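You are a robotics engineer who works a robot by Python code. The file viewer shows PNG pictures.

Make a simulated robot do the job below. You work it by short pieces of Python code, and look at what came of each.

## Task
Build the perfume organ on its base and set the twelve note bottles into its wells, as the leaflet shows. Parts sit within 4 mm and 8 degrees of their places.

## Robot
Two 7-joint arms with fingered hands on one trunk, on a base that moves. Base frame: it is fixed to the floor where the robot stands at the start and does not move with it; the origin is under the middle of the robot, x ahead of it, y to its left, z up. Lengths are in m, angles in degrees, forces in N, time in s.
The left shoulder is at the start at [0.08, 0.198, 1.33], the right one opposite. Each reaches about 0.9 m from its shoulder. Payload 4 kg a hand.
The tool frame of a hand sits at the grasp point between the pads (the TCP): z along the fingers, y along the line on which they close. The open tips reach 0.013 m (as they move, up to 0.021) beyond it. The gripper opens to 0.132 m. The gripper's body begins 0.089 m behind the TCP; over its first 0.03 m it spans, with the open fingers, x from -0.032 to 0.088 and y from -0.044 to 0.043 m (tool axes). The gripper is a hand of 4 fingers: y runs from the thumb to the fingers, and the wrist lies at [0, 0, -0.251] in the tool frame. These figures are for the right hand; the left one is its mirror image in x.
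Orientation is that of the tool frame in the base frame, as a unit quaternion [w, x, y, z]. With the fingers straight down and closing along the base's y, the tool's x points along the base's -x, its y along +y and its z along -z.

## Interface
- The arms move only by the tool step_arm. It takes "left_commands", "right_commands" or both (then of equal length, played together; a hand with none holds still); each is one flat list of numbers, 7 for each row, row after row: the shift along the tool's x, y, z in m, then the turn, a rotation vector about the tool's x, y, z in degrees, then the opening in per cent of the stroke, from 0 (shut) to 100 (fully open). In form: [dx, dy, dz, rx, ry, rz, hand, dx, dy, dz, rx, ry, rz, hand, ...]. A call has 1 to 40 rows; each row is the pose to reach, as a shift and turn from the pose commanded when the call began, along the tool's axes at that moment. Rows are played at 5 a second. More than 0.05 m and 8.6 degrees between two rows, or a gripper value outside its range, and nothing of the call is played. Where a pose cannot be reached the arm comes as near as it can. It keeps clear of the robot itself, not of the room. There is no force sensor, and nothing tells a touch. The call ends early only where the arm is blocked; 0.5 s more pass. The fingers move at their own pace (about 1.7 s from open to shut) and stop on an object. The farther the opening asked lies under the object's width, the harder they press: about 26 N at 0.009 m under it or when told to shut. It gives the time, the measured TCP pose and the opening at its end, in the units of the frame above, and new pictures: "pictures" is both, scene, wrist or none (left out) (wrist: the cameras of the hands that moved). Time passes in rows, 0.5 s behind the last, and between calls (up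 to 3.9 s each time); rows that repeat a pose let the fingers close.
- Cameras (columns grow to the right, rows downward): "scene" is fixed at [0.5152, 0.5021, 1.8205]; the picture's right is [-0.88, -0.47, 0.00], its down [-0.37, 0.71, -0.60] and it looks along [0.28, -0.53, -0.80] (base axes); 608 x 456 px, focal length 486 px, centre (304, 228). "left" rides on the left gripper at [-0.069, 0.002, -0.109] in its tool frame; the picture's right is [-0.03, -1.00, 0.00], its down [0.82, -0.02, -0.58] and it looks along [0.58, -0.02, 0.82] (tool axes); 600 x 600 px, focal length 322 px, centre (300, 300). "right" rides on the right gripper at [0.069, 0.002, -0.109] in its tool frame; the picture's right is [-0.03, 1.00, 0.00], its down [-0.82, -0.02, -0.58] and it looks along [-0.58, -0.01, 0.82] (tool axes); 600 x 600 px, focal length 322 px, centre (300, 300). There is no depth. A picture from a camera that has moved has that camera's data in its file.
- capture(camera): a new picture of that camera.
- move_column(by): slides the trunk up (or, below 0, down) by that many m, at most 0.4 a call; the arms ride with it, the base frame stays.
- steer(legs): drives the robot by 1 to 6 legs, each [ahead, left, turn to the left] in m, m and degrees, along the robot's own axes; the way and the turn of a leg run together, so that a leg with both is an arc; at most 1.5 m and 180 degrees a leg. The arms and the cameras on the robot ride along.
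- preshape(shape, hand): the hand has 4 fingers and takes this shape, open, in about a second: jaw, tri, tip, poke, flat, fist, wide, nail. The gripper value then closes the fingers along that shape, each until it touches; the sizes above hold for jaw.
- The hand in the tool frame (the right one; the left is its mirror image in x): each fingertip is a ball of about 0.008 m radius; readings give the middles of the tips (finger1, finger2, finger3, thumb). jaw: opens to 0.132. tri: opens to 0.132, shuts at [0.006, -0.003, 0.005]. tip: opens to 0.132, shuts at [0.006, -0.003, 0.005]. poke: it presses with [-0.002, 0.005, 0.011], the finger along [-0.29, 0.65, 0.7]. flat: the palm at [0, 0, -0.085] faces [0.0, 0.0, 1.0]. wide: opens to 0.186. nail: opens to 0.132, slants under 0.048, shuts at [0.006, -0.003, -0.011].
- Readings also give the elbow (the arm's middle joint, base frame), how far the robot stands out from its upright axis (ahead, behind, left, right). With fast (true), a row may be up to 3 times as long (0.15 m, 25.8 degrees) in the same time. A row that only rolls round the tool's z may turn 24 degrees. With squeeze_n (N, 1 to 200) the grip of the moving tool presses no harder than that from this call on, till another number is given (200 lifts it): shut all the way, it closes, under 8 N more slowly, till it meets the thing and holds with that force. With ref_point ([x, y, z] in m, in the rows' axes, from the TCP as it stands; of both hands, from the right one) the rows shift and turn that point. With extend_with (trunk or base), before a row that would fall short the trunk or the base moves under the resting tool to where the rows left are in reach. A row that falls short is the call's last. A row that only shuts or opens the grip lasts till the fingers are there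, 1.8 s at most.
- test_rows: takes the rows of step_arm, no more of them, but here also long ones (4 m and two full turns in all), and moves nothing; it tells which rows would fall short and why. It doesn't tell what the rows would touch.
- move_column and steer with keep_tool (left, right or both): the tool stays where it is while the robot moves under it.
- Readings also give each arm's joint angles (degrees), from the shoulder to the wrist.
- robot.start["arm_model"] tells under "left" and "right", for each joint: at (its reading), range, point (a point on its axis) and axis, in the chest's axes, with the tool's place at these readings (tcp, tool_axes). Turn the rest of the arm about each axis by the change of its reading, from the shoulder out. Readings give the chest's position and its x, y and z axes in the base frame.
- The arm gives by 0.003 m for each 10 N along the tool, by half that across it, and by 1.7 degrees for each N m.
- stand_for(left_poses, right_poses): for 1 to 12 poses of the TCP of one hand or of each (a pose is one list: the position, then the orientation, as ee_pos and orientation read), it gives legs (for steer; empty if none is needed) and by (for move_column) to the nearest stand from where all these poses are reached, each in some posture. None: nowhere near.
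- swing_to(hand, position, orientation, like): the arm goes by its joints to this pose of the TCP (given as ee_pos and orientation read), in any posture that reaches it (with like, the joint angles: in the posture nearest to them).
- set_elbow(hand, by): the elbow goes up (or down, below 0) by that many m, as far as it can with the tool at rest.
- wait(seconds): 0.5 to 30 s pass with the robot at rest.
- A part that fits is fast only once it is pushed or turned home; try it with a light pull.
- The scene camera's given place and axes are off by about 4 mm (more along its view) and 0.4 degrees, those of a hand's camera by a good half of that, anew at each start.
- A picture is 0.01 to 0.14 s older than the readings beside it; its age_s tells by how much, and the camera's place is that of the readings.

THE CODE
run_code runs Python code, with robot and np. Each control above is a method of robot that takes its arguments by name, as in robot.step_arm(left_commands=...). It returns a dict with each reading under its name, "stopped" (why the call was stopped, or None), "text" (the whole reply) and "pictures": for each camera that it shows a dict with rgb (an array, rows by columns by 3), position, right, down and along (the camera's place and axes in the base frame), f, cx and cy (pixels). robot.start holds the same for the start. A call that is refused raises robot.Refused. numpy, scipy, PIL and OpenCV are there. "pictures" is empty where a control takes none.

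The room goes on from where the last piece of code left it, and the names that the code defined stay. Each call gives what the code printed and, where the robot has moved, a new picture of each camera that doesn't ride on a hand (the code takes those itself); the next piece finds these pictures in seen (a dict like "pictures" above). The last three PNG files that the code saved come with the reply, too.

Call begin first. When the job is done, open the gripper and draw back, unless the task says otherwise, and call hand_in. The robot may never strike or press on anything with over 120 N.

Request:
begin()

```text
The code runs in /workdir/runs/start0.
time: 0.0
left_ee_pos: [0.3738, 0.104, 0.9853]
left_orientation: [-0.001, 0.001, 1.0, 0.0]
left_grip_width: 0.1319
left_shape: jaw
left_fingertips: [[-0.018, 0.0749, 0.0051], [0.0186, 0.073, 0.0044], [0.0174, -0.0743, 0.0046], [-0.0178, -0.0736, 0.0047]]
left_joint angles: [-17.6, -48.7, 95.1, 71.1, 107.9, 161.7, -144.5]
left_elbow: [0.0981, 0.1904, 1.1309]
right_ee_pos: [0.3463, -0.1756, 0.9864]
right_orientation: [0.001, 0.001, 1.0, 0.0]
right_grip_width: 0.132
right_shape: jaw
right_fingertips: [[0.0185, 0.0738, 0.0056], [-0.0182, 0.0731, 0.0051], [-0.0187, -0.0734, 0.0047], [0.0182, -0.0746, 0.0055]]
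right_joint angles: [-4.6, -60.3, 94.8, 83.2, 107.0, 162.6, 21.6]
right_elbow: [0.0593, -0.2001, 1.1311]
trunk travel left (down, up): [-0.739, 0.101]
robot x, y, heading: [0.0005, -0.0019, -0.0]
stands out: [0.469, 0.275, 0.305, 0.275]
chest position: [0.0009, 0.0006, 1.3293]
chest axes: [[1.0, 0.0, -0.0008], [0.0, 1.0, 0.0001], [0.0008, -0.0001, 1.0]]
at 0 s; pictures: scene
```

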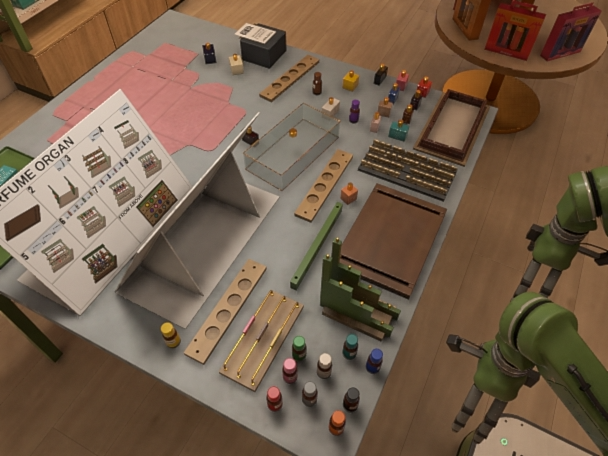

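```python
from PIL import Image
import json
print(robot.start.keys())
print(robot.start["arm_model"])
print(robot.start["text"])
def save(p,name,scale=1):
    im=Image.fromarray(np.asarray(p['rgb']).astype(np.uint8))
    if scale!=1: im=im.resize((int(im.width*scale),int(im.height*scale)),Image.LANCZOS)
    im.save(name)
for c in ['scene','left','right']:
    r=robot.capture(camera=c)
    p=r['pictures'][c]
    print({k:v for k,v in p.items() if k!='rgb'})
    save(p,c+'.png',2.5 if c=='scene' else 1.5)
```

```text
dict_keys(['stopped', 'text', 'time', 'left_ee_pos', 'left_orientation', 'left_grip_width', 'left_shape', 'left_fingertips', 'left_joint angles', 'left_elbow', 'right_ee_pos', 'right_orientation', 'right_grip_width', 'right_shape', 'right_fingertips', 'right_joint angles', 'right_elbow', 'trunk travel left (down, up)', 'robot x, y, heading', 'stands out', 'chest position', 'chest axes', 'pictures', 'arm_model'])
{'left': {'at': [-17.6, -48.67, 95.11, 71.11, 107.85, 161.73, -144.54], 'range': [[-107.0, 107.0], [-66.0, 124.0], [-26.0, 95.0], [2.0, 147.0], [-164.0, 164.0], [-164.0, 164.0], [-172.0, 172.0]], 'point': [[0.0788, 0.1977, 0.1002], [0.0789, 0.1977, 0.0002], [-0.0412, 0.2358, -0.1108], [0.0985, 0.1915, -0.2003], [0.1969, 0.1603, -0.187], [0.3722, 0.1047, -0.0909], [0.3723, 0.1046, -0.1609]], 'axis': [[-0.0008, 0.0001, 1.0], [-0.3023, -0.9532, -0.0001], [-0.3023, -0.9532, -0.0001], [-0.3023, -0.9532, -0.0001], [-0.8447, 0.268, -0.4633], [-0.7062, 0.5025, 0.4988], [-0.0014, 0.0008, 1.0]], 'slides': [False, False, False, False, False, False, False], 'tcp': [0.3725, 0.1045, -0.3423], 'tool_axes': [[-1.0, -0.0004, -0.0014], [-0.0004, 1.0, -0.0008], [0.0014, -0.0008, -1.0]]}, 'right': {'at': [-4.59, -60.25, 94.77, 83.21, 107.04, 162.59, 21.62], 'range': [[-107.0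, 107.0], [-66.0, 124.0], [-26.0, 95.0], [2.0, 147.0], [-164.0, 164.0], [-164.0, 164.0], [-172.0, 172.0]], 'point': [[0.0788, -0.1973, 0.1003], [0.0789, -0.1974, 0.0002], [-0.0664, -0.209, -0.0832], [0.0582, -0.1991, -0.2011], [0.161, -0.1908, -0.1874], [0.344, -0.1761, -0.0907], [0.3441, -0.1761, -0.1607]], 'axis': [[0.0008, -0.0001, -1.0], [0.08, -0.9968, 0.0002], [0.08, -0.9968, 0.0002], [0.08, -0.9968, 0.0002], [0.8819, 0.0708, 0.4661], [0.8055, 0.3191, -0.4994], [0.0009, 0.0001, -1.0]], 'slides': [False, False, False, False, False, False, False], 'tcp': [0.3442, -0.1761, -0.3421], 'tool_axes': [[-1.0, 0.0, -0.0009], [0.0001, 1.0, 0.0001], [0.0009, 0.0001, -1.0]]}}
time: 0.0
left_ee_pos: [0.3738, 0.104, 0.9853]
left_orientation: [-0.001, 0.001, 1.0, 0.0]
left_grip_width: 0.1319
left_shape: jaw
left_fingertips: [[-0.018, 0.0749, 0.0051], [0.0186, 0.073, 0.0044], [0.0174, -0.0743, 0.0046], [-0.0178, -0.0736, 0.0047]]
left_joint angles: [-17.6, -48.7, 95.1, 71.1, 107.9, 161.7, -144.5]
left_elbow: [0.0981, 0.1904, 1.1309]
right_ee_pos: [0.3463, -0.1756, 0.9864]
right_orientation: [0.001, 0.001, 1.0, 0.0]
right_grip_width: 0.132
right_shape: jaw
right_fingertips: [[0.0185, 0.0738, 0.0056], [-0.0182, 0.0731, 0.0051], [-0.0187, -0.0734, 0.0047], [0.0182, -0.0746, 0.0055]]
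right_joint angles: [-4.6, -60.3, 94.8, 83.2, 107.0, 162.6, 21.6]
right_elbow: [0.0593, -0.2001, 1.1311]
trunk travel left (down, up): [-0.739, 0.101]
robot x, y, heading: [0.0005, -0.0019, -0.0]
stands out: [0.469, 0.275, 0.305, 0.275]
chest position: [0.0009, 0.0006, 1.3293]
chest axes: [[1.0, 0.0, -0.0008], [0.0, 1.0, 0.0001], [0.0008, -0.0001, 1.0]]
{'position': array([0.5152, 0.5021, 1.8205]), 'right': array([-0.8846, -0.4664,  0.    ]), 'down': array([-0.3725,  0.7064, -0.6019]), 'along': array([ 0.2808, -0.5324, -0.7985]), 'f': 485.6, 'cx': 304.0, 'cy': 228.0, 'age_s': 0.126}
{'position': array([0.4433, 0.1068, 1.0968]), 'right': array([ 2.540e-02, -9.997e-01, -2.000e-04]), 'down': array([-0.8171, -0.0209,  0.5762]), 'along': array([-0.576 , -0.0145, -0.8174]), 'f': 321.9, 'cx': 300.0, 'cy': 300.0, 'age_s': 0.133}
{'position': array([ 0.2757, -0.1735,  1.0965]), 'right': array([2.590e-02, 9.997e-01, 3.000e-04]), 'down': array([ 0.8162, -0.0213,  0.5774]), 'along': array([ 0.5772, -0.0147, -0.8165]), 'f': 321.9, 'cx': 300.0, 'cy': 300.0, 'age_s': 0.108}
at 0 s; pictures: scene.png, left.png, right.png
```

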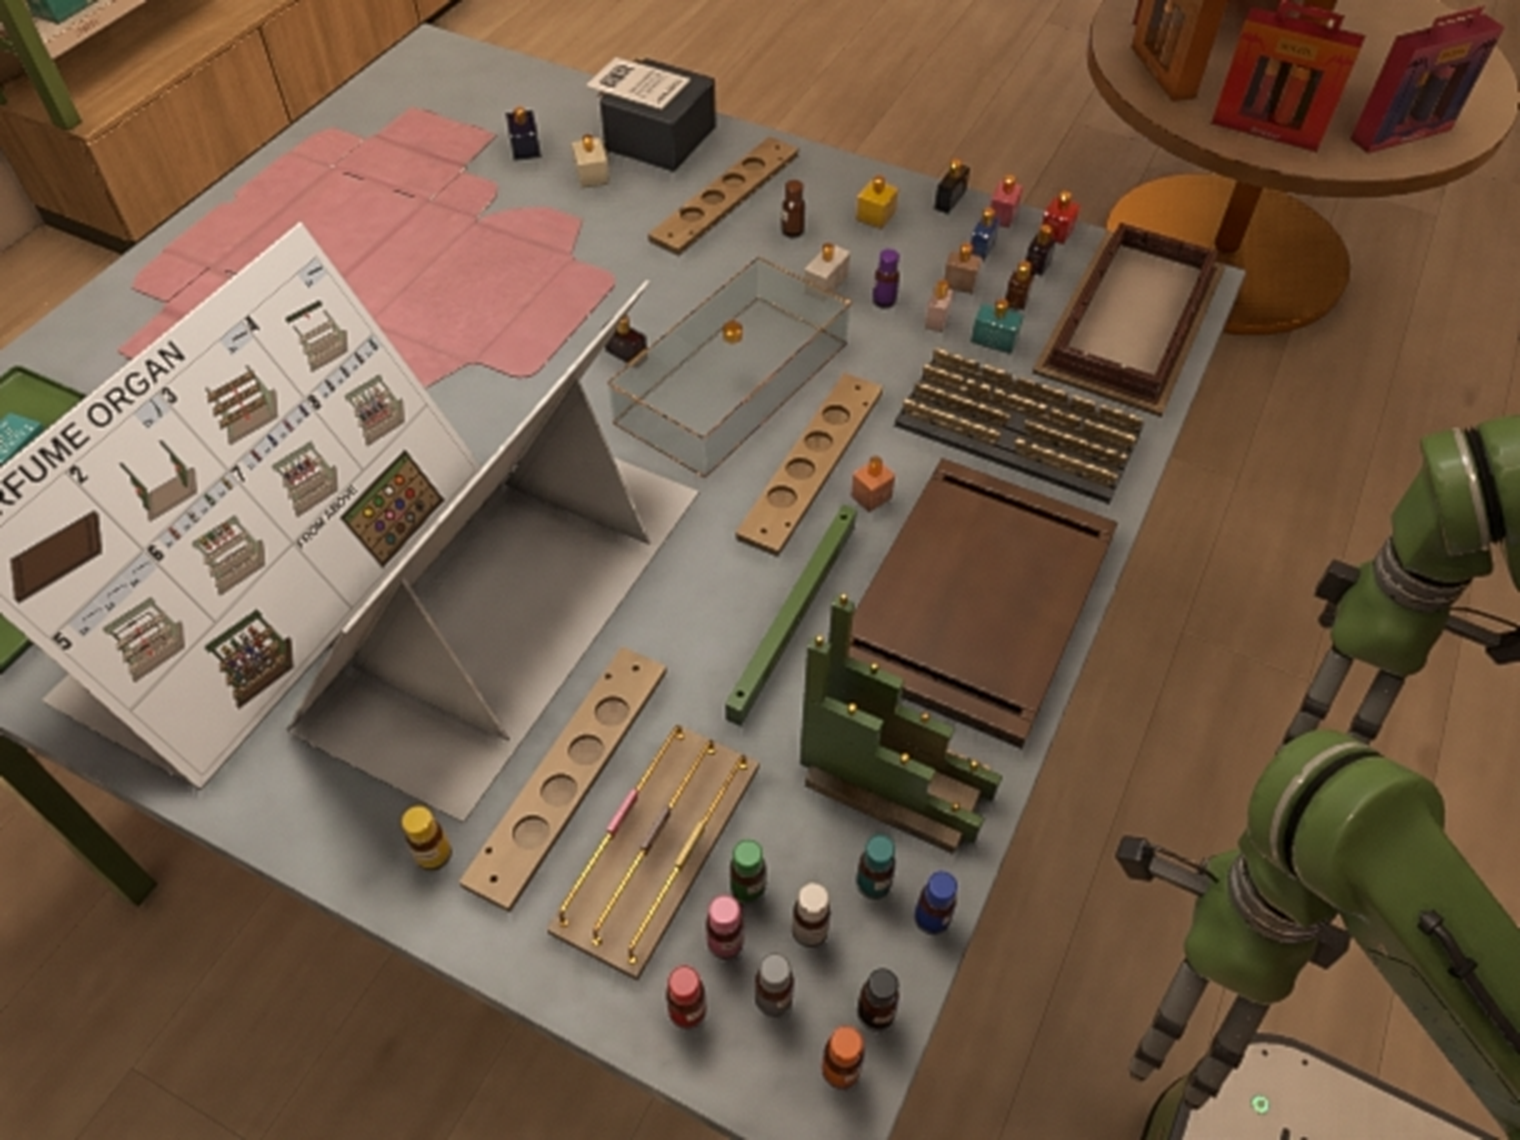

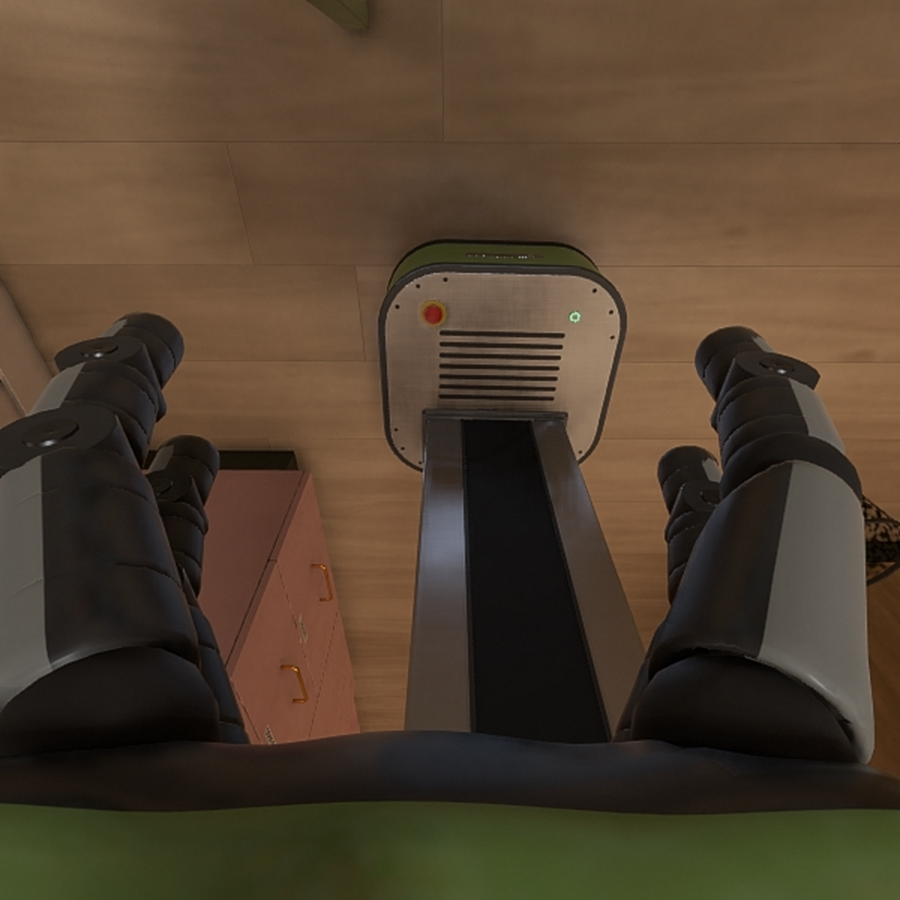

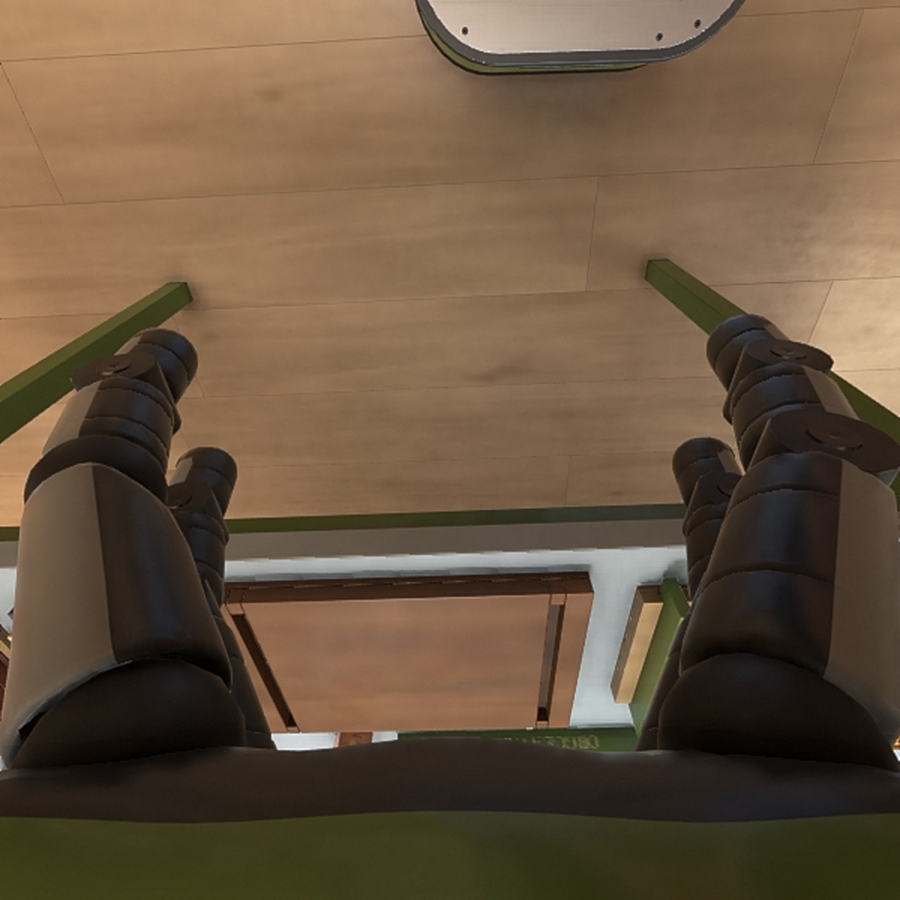

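```python
from scipy.spatial.transform import Rotation as Rot
import cv2, time
np.set_printoptions(precision=4,suppress=True,linewidth=150)
def ray(p,u,v):
    d=np.array(p['along'])+np.array(p['right'])*(u-p['cx'])/p['f']+np.array(p['down'])*(v-p['cy'])/p['f']
    return np.array(p['position']),d/np.linalg.norm(d)
def onz(p,u,v,z):
    o,d=ray(p,u,v); return o+d*(z-o[2])/d[2]
def proj(p,X):
    X=np.asarray(X,float); d=X-np.array(p['position'])
    z=d@np.array(p['along'])
    return np.stack([p['cx']+p['f']*(d@np.array(p['right']))/z,p['cy']+p['f']*(d@np.array(p['down']))/z],-1)
def tri(obs):
    A=np.zeros((3,3));b=np.zeros(3)
    for p,u,v in obs:
        o,d=ray(p,u,v);M=np.eye(3)-np.outer(d,d);A+=M;b+=M@o
    X=np.linalg.solve(A,b)
    return X,[np.round(proj(p,X)-[u,v],1) for p,u,v in obs]
def cap(c): return robot.capture(camera=c)['pictures'][c]
S0=cap('scene');R0=cap('right')
print(tri([(S0,1022/2.5,738/2.5),(R0,588/1.5,573/1.5)]))
print(tri([(S0,1115/2.5,520/2.5),(R0,225/1.5,587/1.5)]))
def crop(p,box,name,s=4):
    im=Image.fromarray(np.asarray(p['rgb']).astype(np.uint8)).crop(box)
    im=im.resize((int(im.width*s),int(im.height*s)),Image.BICUBIC); im.save(name)
crop(S0,(0,80,200,320),'a.png',5)
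```

```text
(array([ 0.5565, -0.0801,  0.8601]), [array([0.1, 0.3]), array([-0.5,  0.6])])
(array([ 0.5607, -0.3511,  0.8669]), [array([-0.6,  2. ]), array([-4.5,  2.9])])
at 0 s; pictures: a.png
```

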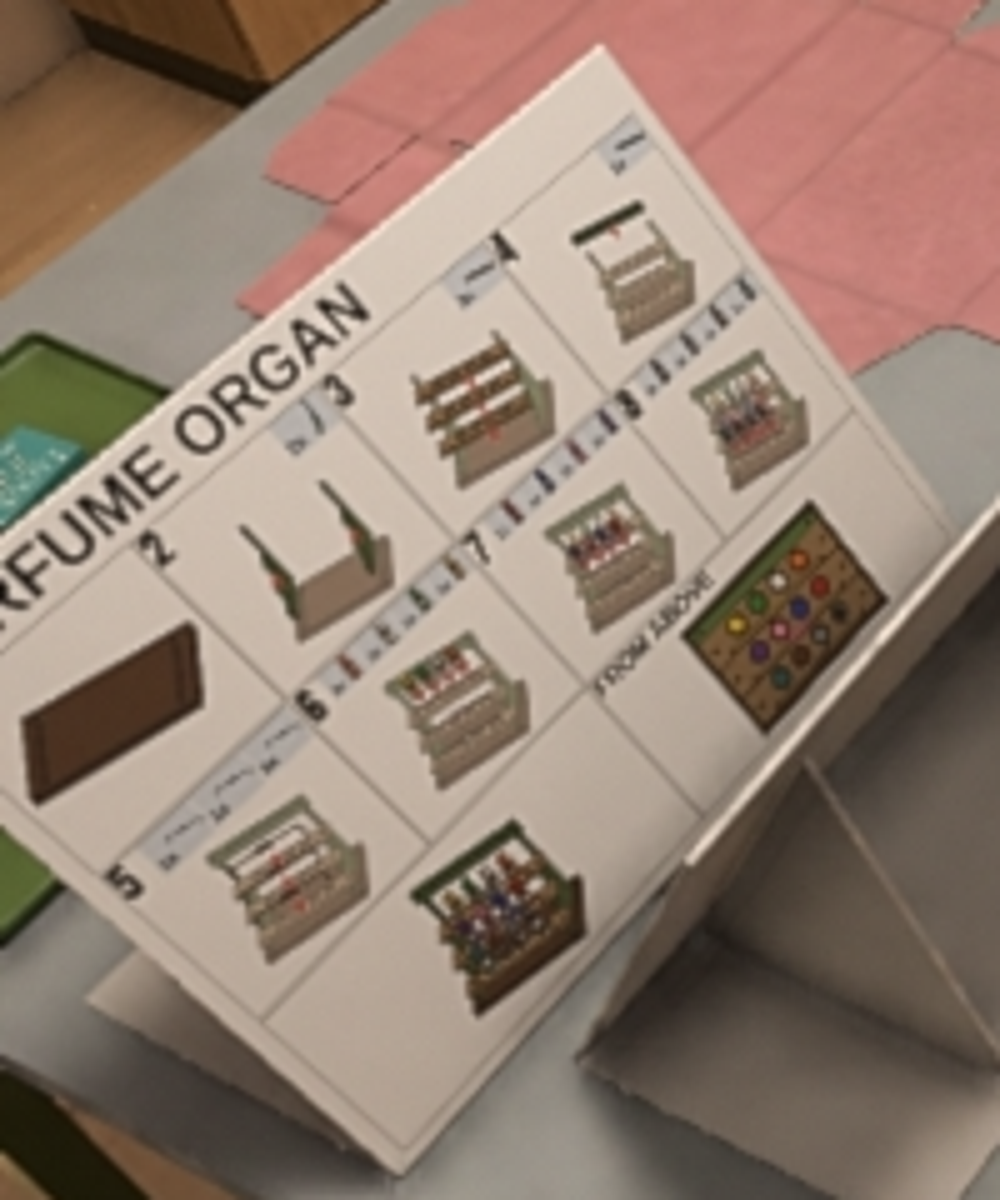

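```python
from PIL import ImageDraw
def topview(p,z,xr,yr,res,name=None,grid=0.05):
    # image up = +x, image right = -y
    xs=np.arange(xr[1],xr[0],-res); ys=np.arange(yr[1],yr[0],-res)
    Y,X=np.meshgrid(ys,xs)
    P=np.stack([X,Y,np.full_like(X,z)],-1)
    uv=proj(p,P).astype(np.float32)
    out=cv2.remap(np.asarray(p['rgb']).astype(np.uint8),uv[...,0]-0.5,uv[...,1]-0.5,cv2.INTER_CUBIC)
    im=Image.fromarray(out)
    if grid:
        d=ImageDraw.Draw(im,'RGBA')
        for x in np.arange(np.ceil(xr[0]/grid)*grid,xr[1],grid):
            v=(xr[1]-x)/res; d.line([(0,v),(im.width,v)],fill=(0,255,255,70)); d.text((2,v),'%.3f'%x,fill=(255,255,0,255))
        for y in np.arange(np.ceil(yr[0]/grid)*grid,yr[1],grid):
            u=(yr[1]-y)/res; d.line([(u,0),(u,im.height)],fill=(0,255,255,70)); d.text((u+2,2),'%.3f'%y,fill=(255,255,0,255))
    if name: im.save(name)
    return im
topview(S0,0.848,(0.45,1.6),(-0.9,0.45),0.001,'a.png',0.1)
```

```text
at 0 s; pictures: a.png
```

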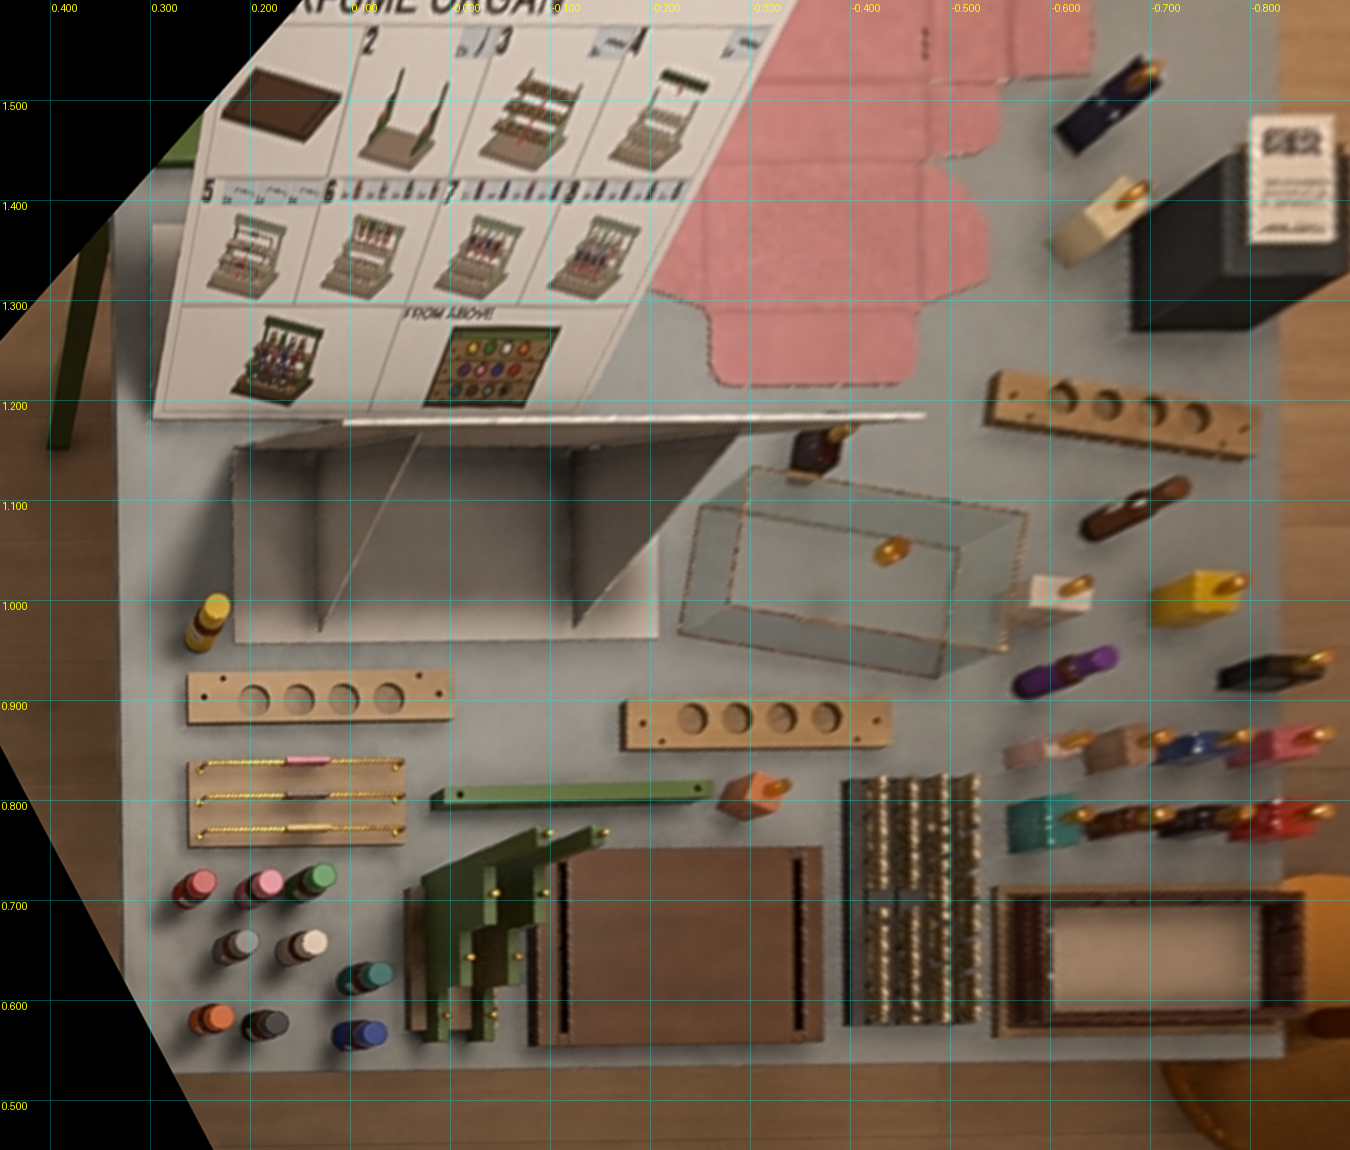

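```python
st=dict(robot.start)
GR={'left':100.,'right':100.}
def upd(r):
    global st
    st={**st,**{k:v for k,v in r.items() if k!='pictures'}}
    if r.get('stopped'): print('STOPPED:',r['stopped'])
    return r
def q2R(q): return Rot.from_quat([q[1],q[2],q[3],q[0]])
def R2q(R):
    q=R.as_quat(); return [float(q[3]),float(q[0]),float(q[1]),float(q[2])]
def pose(h): return np.array(st[h+'_ee_pos'],float),q2R(st[h+'_orientation'])
DOWN=Rot.from_matrix(np.diag([-1.,1,-1]))
def ori(yaw=0,pitch=0,roll=0):
    # yaw about base z; pitch>0: fingers point more toward +x (before yaw); roll about base x (before yaw)
    return Rot.from_euler('z',yaw,degrees=True)*Rot.from_euler('y',-pitch,degrees=True)*Rot.from_euler('x',roll,degrees=True)*DOWN
def info():
    for h in ['left','right']:
        p,R=pose(h); print(h,p,'z',R.as_matrix()[:,2],'y',R.as_matrix()[:,1],'w',st[h+'_grip_width'],'q',st[h+'_joint angles'],'elb',st[h+'_elbow'])
    print('base',st['robot x, y, heading'],'chest',st['chest position'],'t',st['time'],st['stands out'])
print(onz(S0,1230/2.5,250/2.5,0.02), onz(S0,1300/2.5,190/2.5,0.75), onz(S0,1088/2.5,50/2.5,0.75))
print(onz(S0,430/2.5,25/2.5,0.848),onz(S0,1245/2.5,270/2.5,0.848))
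print(onz(R0,178/1.5,292/1.5,0),onz(R0,655/1.5,268/1.5,0))
P=[1.1,0.085,1.2]+R2q(ori(0,20))
r=robot.stand_for(right_poses=[P]); print(r)
P=[1.18,-0.67,0.86]+R2q(ori(0,0))
r=robot.stand_for(right_poses=[P]); print(r)
```

```text
[ 0.618  -2.0281  0.02  ] [ 0.5221 -1.1841  0.75  ] [ 0.9139 -1.4006  0.75  ]
[ 1.7826 -0.8284  0.848 ] [ 0.5443 -0.8349  0.848 ]
[ 0.5979 -0.796   0.    ] [0.5732 0.2695 0.    ]
{'stopped': None, 'text': 'legs: [[0.525, -0.075, 0.0], [0.0, 0.0, 15.0]]\nby: 0.0', 'legs': [[0.525, -0.075, 0.0], [0.0, 0.0, 15.0]], 'by': 0.0, 'pictures': {}}
{'stopped': None, 'text': 'legs: [[0.525, -0.45, 0.0], [0.0, 0.0, 15.0]]\nby: -0.2', 'legs': [[0.525, -0.45, 0.0], [0.0, 0.0, 15.0]], 'by': -0.2, 'pictures': {}}
at 0 s; pictures: scene
```

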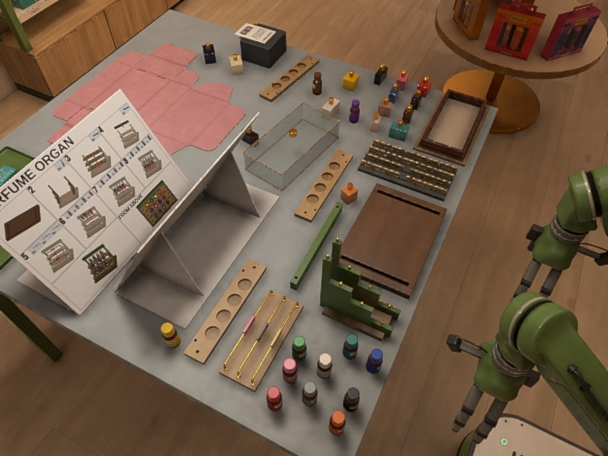

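```python
from scipy.spatial.transform import Slerp
def mkrows(p0,R0_,wps,g0,step=0.04,rstep=7.5):
    # wps: list of (pos,R,grip) absolute; returns list of absolute rows
    out=[];p,R,g=p0,R0_,g0
    for (p1,R1,g1) in wps:
        p1=np.array(p1,float) if p1 is not None else p
        R1=R1 if R1 is not None else R
        g1=g if g1 is None else g1
        rv=(R.inv()*R1).as_rotvec()
        n=max(1,int(np.ceil(np.linalg.norm(p1-p)/step-1e-6)),int(np.ceil(np.degrees(np.linalg.norm(rv))/rstep-1e-6)))
        for i in range(1,n+1):
            t=i/n; out.append((p+(p1-p)*t,R*Rot.from_rotvec(rv*t),g1))
        p,R,g=p1,R1,g1
    return out
def rel(p0,R0_,rows):
    fl=[]
    for p,R,g in rows:
        fl+=list(R0_.inv().apply(p-p0))+list(np.degrees((R0_.inv()*R).as_rotvec()))+[g]
    return [float(x) for x in fl]
CMD={'left':None,'right':None}
def cmdpose(h):
    p,R=pose(h)
    if CMD[h] is not None:
        pc,Rc=CMD[h]
        return pc,Rc
    return p,R
def path(h,wps,step=0.04,rstep=7.5,hold=0,quiet=False,**kw):
    p0,R0_=cmdpose(h)
    rows=mkrows(p0,R0_,wps,GR[h],step,rstep); rows+= [rows[-1]]*hold
    r=None
    while rows:
        # keep rotation vectors under 170 deg per call
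        n=0
        while n<min(40,len(rows)) and (R0_.inv()*rows[n][1]).magnitude()<np.radians(165): n+=1
        chunk,rows=rows[:n],rows[n:]
        r=upd(robot.step_arm(**{h+'_commands':rel(p0,R0_,chunk)},**kw))
        GR[h]=chunk[-1][2]; p0,R0_=chunk[-1][0],chunk[-1][1]
        pm,Rm=pose(h); e=pm-p0; er=np.degrees((R0_.inv()*Rm).magnitude())
        if r.get('stopped') or np.linalg.norm(e)>0.012 or er>4:
            CMD[h]=None; print('!! short',h,'err',e,er); print(r['text'][:600]); return r
        CMD[h]=None
    if not quiet: print(h,'at',pm,'err mm',np.round(e*1000,1),'deg %.2f'%er,'w',st[h+'_grip_width'])
    return r
def goto(h,p=None,R=None,g=None,**kw): return path(h,[(p,R,g)],**kw)
def test(h,wps):
    p0,R0_=cmdpose(h)
    rows=mkrows(p0,R0_,wps,GR[h],1.0,60)
    r=robot.test_rows(**{h+'_commands':rel(p0,R0_,rows)}); print(r['text']); return r
r=upd(robot.move_column(by=0.09)); print(r['text'])
test('right',[([0.42,-0.2,1.25],ori(0,20),None)])
test('left',[([0.38,0.25,1.2],ori(0,0),None)])
```

```text
time: 1.6
left_ee_pos: [0.3752, 0.104, 1.0758]
left_orientation: [-0.001, 0.001, 1.0, 0.0]
left_grip_width: 0.1319
left_shape: jaw
left_fingertips: [[-0.018, 0.0749, 0.0051], [0.0186, 0.073, 0.0044], [0.0174, -0.0743, 0.0046], [-0.0178, -0.0736, 0.0047]]
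left_joint angles: [-17.5, -49.0, 96.1, 70.4, 108.1, 161.5, -144.4]
left_elbow: [0.0994, 0.191, 1.2226]
right_ee_pos: [0.3453, -0.1768, 1.0775]
right_orientation: [0.0, 0.001, 1.0, 0.0]
right_grip_width: 0.132
right_shape: jaw
right_fingertips: [[0.0185, 0.0738, 0.0056], [-0.0182, 0.0731, 0.0051], [-0.0187, -0.0734, 0.0047], [0.0182, -0.0746, 0.0055]]
right_joint angles: [-4.5, -60.7, 95.6, 82.8, 106.9, 162.7, 21.4]
right_elbow: [0.0582, -0.1964, 1.2194]
trunk travel left (down, up): [-0.829, 0.011]
robot x, y, heading: [0.0005, -0.0019, -0.0]
stands out: [0.469, 0.275, 0.305, 0.275]
chest position: [0.0014, 0.0001, 1.4182]
chest axes: [[1.0, 0.0, -0.0008], [0.0, 1.0, 0.0001], [0.0008, -0.0001, 1.0]]
right hand would fall short: row 1 (row 1: joint 3, 6 at its end (1 is at the shoulder); short by 0.179 m and 19.0 degrees; no clear posture reaches the last pose from here; it does with the base -0.141 m ahead and 0.141 to the left; it does with the tool turned by [0.0, -15.0, 0.0] degrees about the base axes; with extend_with the robot looks for a place from which the rows are in reach)
right fingertips at the last pose, as now bent (base frame): [[0.404, -0.125, 1.239], [0.438, -0.125, 1.251], [0.439, -0.273, 1.251], [0.405, -0.273, 1.239]]
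left hand would fall short: row 1 (row 1: joint 3, 6 at its end (1 is at the shoulder); short by 0.185 m and 0.0 degrees; no clear posture reaches the last pose from here; it does with the base -0.2 m ahead and 0.0 to the left; it does with the tool turned by [21.0, -21.0, 0.0] degrees about the base axes; with extend_with the robot looks for a place from which the rows are in reach)
left fingertips at the last pose, as now bent (base frame): [[0.395, 0.324, 1.196], [0.359, 0.324, 1.196], [0.36, 0.176, 1.196], [0.396, 0.176, 1.196]]
at 2 s; pictures: scene
```

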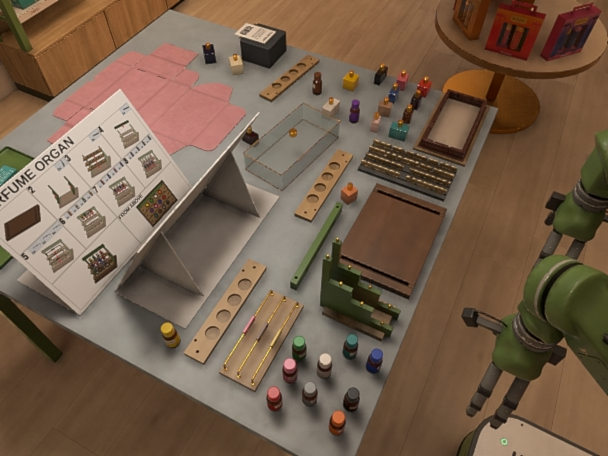

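```python
from scipy.optimize import least_squares
AM=robot.start['arm_model']
def rotm(a,t):
    K=np.array([[0,-a[2],a[1]],[a[2],0,-a[0]],[-a[1],a[0],0]]); return np.eye(3)+np.sin(t)*K+(1-np.cos(t))*K@K
MM={h:dict(at=np.array(AM[h]['at']),rng=np.array(AM[h]['range']),pt=np.array(AM[h]['point']),ax=np.array([np.array(a)/np.linalg.norm(a) for a in AM[h]['axis']]),tcp=np.array(AM[h]['tcp']),T=np.array(AM[h]['tool_axes']).T) for h in AM}
def fk(h,q,full=False):
    m=MM[h];R=np.eye(3);t=np.zeros(3);pts=[];axs=[]
    for i in range(7):
        pts.append(R@m['pt'][i]+t);axs.append(R@m['ax'][i])
        Ri=rotm(m['ax'][i],np.radians(q[i]-m['at'][i]))
        t=t+R@(m['pt'][i]-Ri@m['pt'][i]);R=R@Ri
    if full: return R@m['tcp']+t,R@m['T'],np.array(pts),np.array(axs)
    return R@m['tcp']+t,R@m['T']
def ik(h,p,R,q0,margin=2,it=80):
    m=MM[h];lo=m['rng'][:,0]+margin;hi=m['rng'][:,1]-margin
    q=np.clip(np.array(q0,float),lo,hi);Rm=R.as_matrix()
    for k in range(it):
        pp,RR,pts,axs=fk(h,q,True)
        e=np.r_[p-pp,0.2*Rot.from_matrix(Rm@RR.T).as_rotvec()]
        if np.linalg.norm(e)<1e-4: break
        J=np.vstack([np.cross(axs,pp-pts).T,0.2*axs.T])
        act=np.ones(7,bool)
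        for _ in range(3):
            Ja=J*act
            dq=np.degrees(Ja.T@np.linalg.solve(Ja@Ja.T+1e-4*np.eye(6),e))
            bad=((q<=lo+1e-6)&(dq<0))|((q>=hi-1e-6)&(dq>0))
            if not bad.any(): break
            act&=~bad
        s=np.abs(dq).max()
        if s>15: dq*=15/s
        q=np.clip(q+dq,lo,hi)
    return q,np.linalg.norm(e)
print(fk('right',st['right_joint angles']))
for pitch in [0,20,40,60]:
  print('pitch',pitch)
  for z in np.arange(0.0,-0.75,-0.05):
    s=''
    for r_ in np.arange(0.15,0.95,0.05):
        best=9
        for q0 in [MM['right']['at'],[0,0,30,40,60,100,0],[0,20,20,20,0,60,0]]:
            q,e=ik('right',np.array([0.079+r_,-0.198,z]),ori(0,pitch),q0,it=40); best=min(best,e)
            if e<1e-3: break
        s+='#' if best<1e-3 else '.'
    print('%.2f'%z,s)
```

```text
(array([ 0.3442, -0.1767, -0.3403]), array([[-1.    , -0.0001, -0.0001],
       [-0.0002,  1.    , -0.0006],
       [ 0.0001, -0.0006, -1.    ]]))
pitch 0
0.00 ................
-0.05 .........#......
-0.10 .........#......
-0.15 .........#......
-0.20 .......###......
-0.25 .......###......
-0.30 ......####......
-0.35 ..########......
-0.40 ##########......
-0.45 ##########......
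-0.50 #########.......
-0.55 #########.......
-0.60 ########........
-0.65 ########........
-0.70 #######.........
pitch 20
0.00 ........###.....
-0.05 ........####....
-0.10 ........####....
-0.15 .......#####....
-0.20 ......######....
-0.25 ...#########....
-0.30 .###########....
-0.35 .###########....
-0.40 .###########....
-0.45 ###########.....
-0.50 ###########.....
-0.55 ##########......
-0.60 ##########......
-0.65 ..######........
-0.70 ................
pitch 40
0.00 ........#####...
-0.05 .......######...
-0.10 ......########..
-0.15 ..############..
-0.20 ..############..
-0.25 ...###########..
-0.30 ...##########...
-0.35 ..###########...
-0.40 ..##########....
-0.45 ..#########.....
-0.50 #...######......
-0.55 #...............
-0.60 #...............
-0.65 #..#............
-0.70 #####...........
pitch 60
0.00 .....#########..
-0.05 ...###########..
-0.10 ...###########..
-0.15 ....##########..
-0.20 ....##########..
-0.25 ....#########...
-0.30 ....########....
-0.35 .....#####......
-0.40 ................
-0.45 ##..............
-0.50 .##........#....
-0.55 .###########....
-0.60 .##########.....
-0.65 .########.......
-0.70 .#######........
at 2 s; pictures: none, as the robot has not moved
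```

```python
L0=cap('left');S1=cap('scene')
save(L0,'a.png',1.5)
print(L0['position'])
```

```text
[0.4441 0.1078 1.185 ]
at 2 s; pictures: a.png
```

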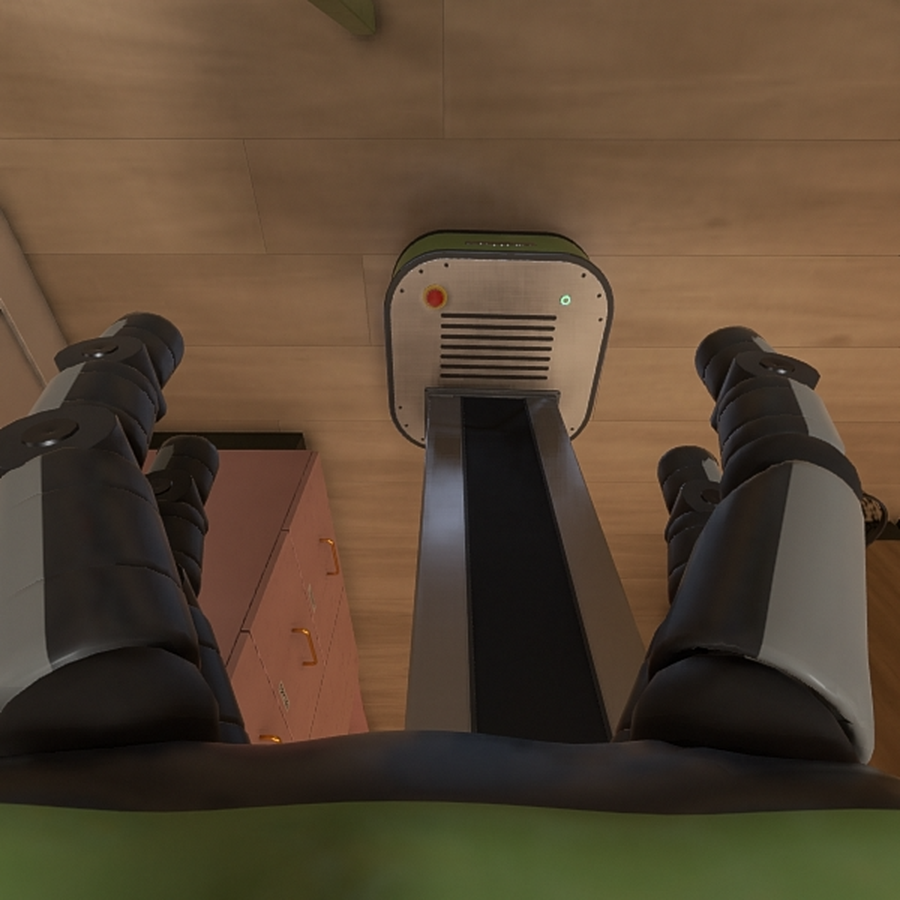

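```python
X,e=tri([(S1,1261/2.5,1104/2.5),(L0,565/1.5,300/1.5)]);print(X,e)
zb=X[2]
for u,v in [(430,392),(558,395),(500,253),(387,330),(612,320)]: print(onz(L0,u/1.5,v/1.5,zb))
print(onz(L0,368/1.5,33/1.5,0))
test('right',[([0.50,-0.2,1.17],ori(0,15),None)])
```

```text
[ 0.1323 -0.1333  0.1964] [array([ 1.5, -0.2]), array([-0.6, -1.3])]
[-0.0928  0.1413  0.1964]
[-0.0929 -0.1558  0.1964]
[0.2164 0.0056 0.1964]
[0.0543 0.2332 0.1964]
[ 0.0886 -0.2417  0.1964]
[0.5544 0.2648 0.    ]
every row is in reach
right fingertips at the last pose, as now bent (base frame): [[0.484, -0.125, 1.16], [0.518, -0.125, 1.17], [0.519, -0.273, 1.17], [0.484, -0.273, 1.16]]
at 2 s; pictures: scene
```

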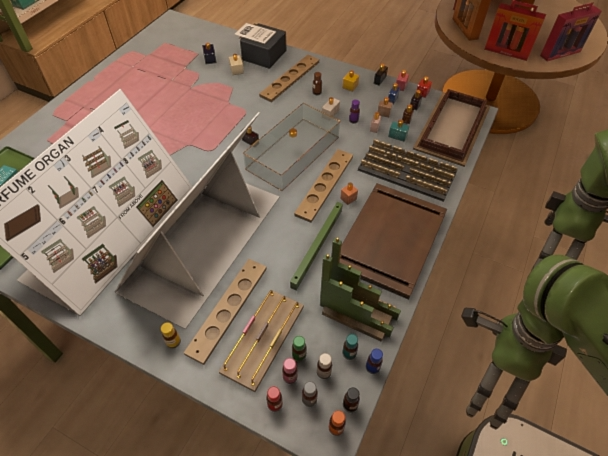

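```python
goto('right',[0.52,-0.2,1.15],ori(0,0+5))
info()
P=cap('right');save(P,'a.png',1.5)
```

```text
!! short right err [-0.1571  0.021  -0.067 ] 4.313980328697268
time: 3.0
left_ee_pos: [0.3755, 0.1039, 1.0761]
left_orientation: [-0.001, 0.001, 1.0, 0.0]
left_grip_width: 0.1319
left_shape: jaw
left_fingertips: [[-0.018, 0.0749, 0.0051], [0.0186, 0.073, 0.0044], [0.0174, -0.0743, 0.0046], [-0.0178, -0.0736, 0.0047]]
left_joint angles: [-17.5, -49.1, 96.2, 70.3, 108.0, 161.6, -144.5]
left_elbow: [0.0994, 0.191, 1.2226]
right_ee_pos: [0.3629, -0.179, 1.083]
right_orientation: [0.006, 0.0, 1.0, 0.001]
right_grip_width: 0.132
right_shape: jaw
right_fingertips: [[0.0185, 0.0738, 0.0056], [-0.0182, 0.0731, 0.0051], [-0.0187, -0.0734, 0.0047], [0.0182, -0.0746,
left [0.3755 0.1039 1.0761] z [-0.002  0.    -1.   ] y [ 0.002  1.    -0.   ] w 0.1319 q [-17.5, -49.1, 96.2, 70.3, 108.0, 161.6, -144.5] elb [0.0994, 0.191, 1.2226]
right [ 0.3629 -0.179   1.083 ] z [ 0.012   0.002  -0.9999] y [-0.     1.     0.002] w 0.132 q [-3.8, -56.6, 96.0, 79.5, 105.2, 164.5, 19.0] elb [0.0744, -0.2009, 1.2186]
base [0.0005, -0.0019, -0.0] chest [0.0018, 0.0001, 1.4182] t 3.0 [0.47, 0.275, 0.305, 0.275]
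at 3 s; pictures: scene, a.png
```

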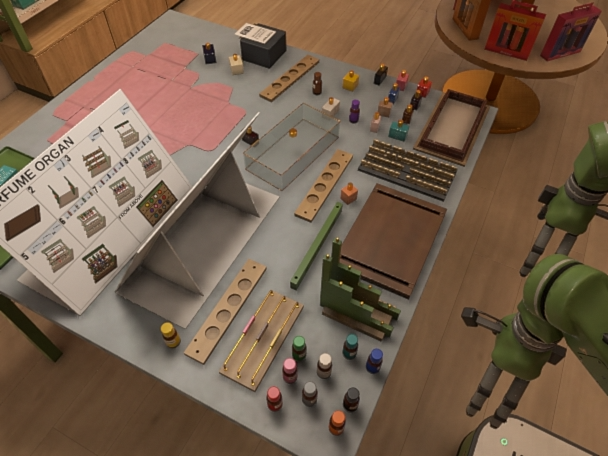

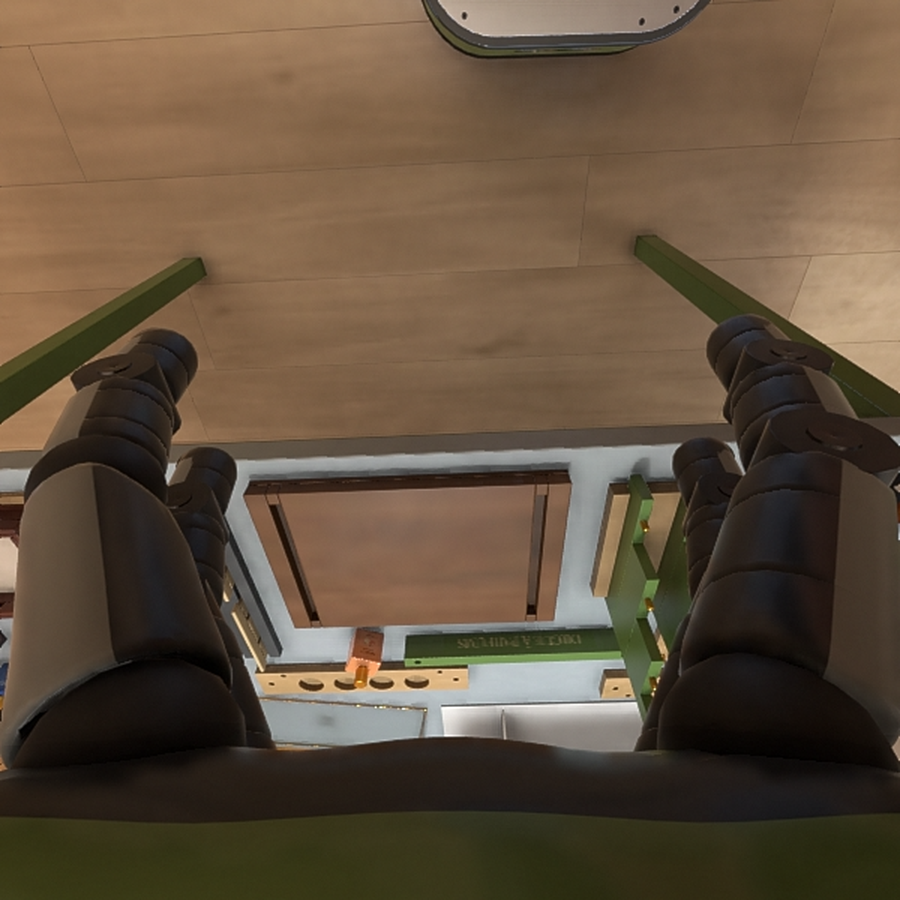

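```python
def chestT():
    return np.array(st['chest position']),np.array(st['chest axes']).T
def check(h,wps,verbose=True,chest=None):
    p0,R0_=cmdpose(h); c,A=chestT() if chest is None else chest
    rows=mkrows(p0,R0_,wps,GR[h],0.03,7.5); q=np.array(st[h+'_joint angles']); worst=0;ok=True
    for i,(p,R,g) in enumerate(rows):
        q,e=ik(h,A.T@(p-c),Rot.from_matrix(A.T)*R,q,margin=0)
        if e>2e-3:
            ok=False
            if verbose: print('row',i,'of',len(rows),'fails',p,'e %.3f'%e,np.round(q))
            break
    if ok and verbose: print('ok',np.round(q))
    return ok
def rows_test(h,wps):
    p0,R0_=cmdpose(h)
    rows=mkrows(p0,R0_,wps,GR[h],0.1,20)
    r=robot.test_rows(**{h+'_commands':rel(p0,R0_,rows)}); t=r['text'].split('\n')[0]; return t
def sv(p,name,s=1.5,flip=False):
    a=np.asarray(p['rgb']).astype(np.uint8)
    if flip: a=a[::-1,::-1]
    im=Image.fromarray(a); im.resize((int(im.width*s),int(im.height*s)),Image.LANCZOS).save(name)
w=[([0.55,-0.2,1.08],ori(0,0),None),([0.6,-0.2,1.17],ori(0,0),None)]
check('right',w); print(rows_test('right',w))
w2=[([0.55,0.2,1.076],ori(0,0),None),([0.6,0.2,1.17],ori(0,0),None)]
check('left',w2); print(rows_test('left',w2))
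```

```text
ok [  0.  24.  70.  24. 107. 162.  17.]
every row is in reach
ok [   0.   23.   73.   20.  111.  158. -159.]
every row is in reach
at 3 s; pictures: scene
```

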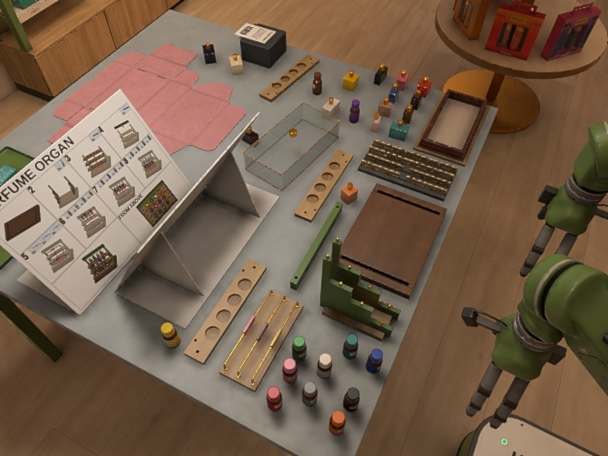

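```python
w=[([0.45,0.2,1.076],ori(0,0),None),([0.45,0.2,1.076],ori(90,0),None),([0.45,0.2,1.076],ori(180,0),None)]
if not check('left',w):
    w=[([0.45,0.2,1.076],ori(0,0),None),([0.45,0.2,1.076],ori(-90,0),None),([0.45,0.2,1.076],ori(180,0),None)]
    check('left',w)
print(rows_test('left',w))
path('left',w,rstep=8)
path('left',[([0.55,0.17,1.076],None,None),([0.6,0.12,1.15],None,None)])
path('right',[([0.55,-0.2,1.08],ori(0,0),None),([0.6,-0.22,1.17],ori(0,0),None)])
info()
A1=cap('left');B1=cap('right');sv(A1,'a.png',2,True);sv(B1,'b.png',2,True)
```

```text
ok [  0. -28.  88.  59. 106. 164.  15.]
left hand would fall short: row 12 (row 12: joint 3, 7 at its end (1 is at the shoulder); short by 0.001 m and 162.0 degrees; another posture of the arm reaches the last pose; with extend_with the robot looks for a place from which the rows are in reach)
left at [0.448  0.2017 1.0774] err mm [-2.   1.7  1.4] deg 0.26 w 0.1319
left at [0.6001 0.118  1.1486] err mm [ 0.1 -2.  -1.4] deg 0.16 w 0.1319
right at [ 0.6009 -0.2203  1.1726] err mm [ 0.9 -0.3  2.6] deg 0.34 w 0.132
left [0.6007 0.1192 1.1527] z [ 0.002  0.    -1.   ] y [ 0. -1.  0.] w 0.1319 q [-8.6, 21.0, 69.7, 23.4, 117.8, 150.4, 36.5] elb [0.3045, 0.165, 1.314]
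right [ 0.6009 -0.2203  1.1726] z [ 0.004 -0.004 -1.   ] y [-0.002  1.    -0.004] w 0.132 q [2.3, 20.7, 75.6, 18.5, 116.3, 152.0, 24.0] elb [0.3009, -0.2035, 1.3321]
base [0.0005, -0.0019, -0.0] chest [0.006, -0.0019, 1.433] t 15.0 [0.661, 0.275, 0.275, 0.302]
at 15 s; pictures: scene, a.png, b.png
```

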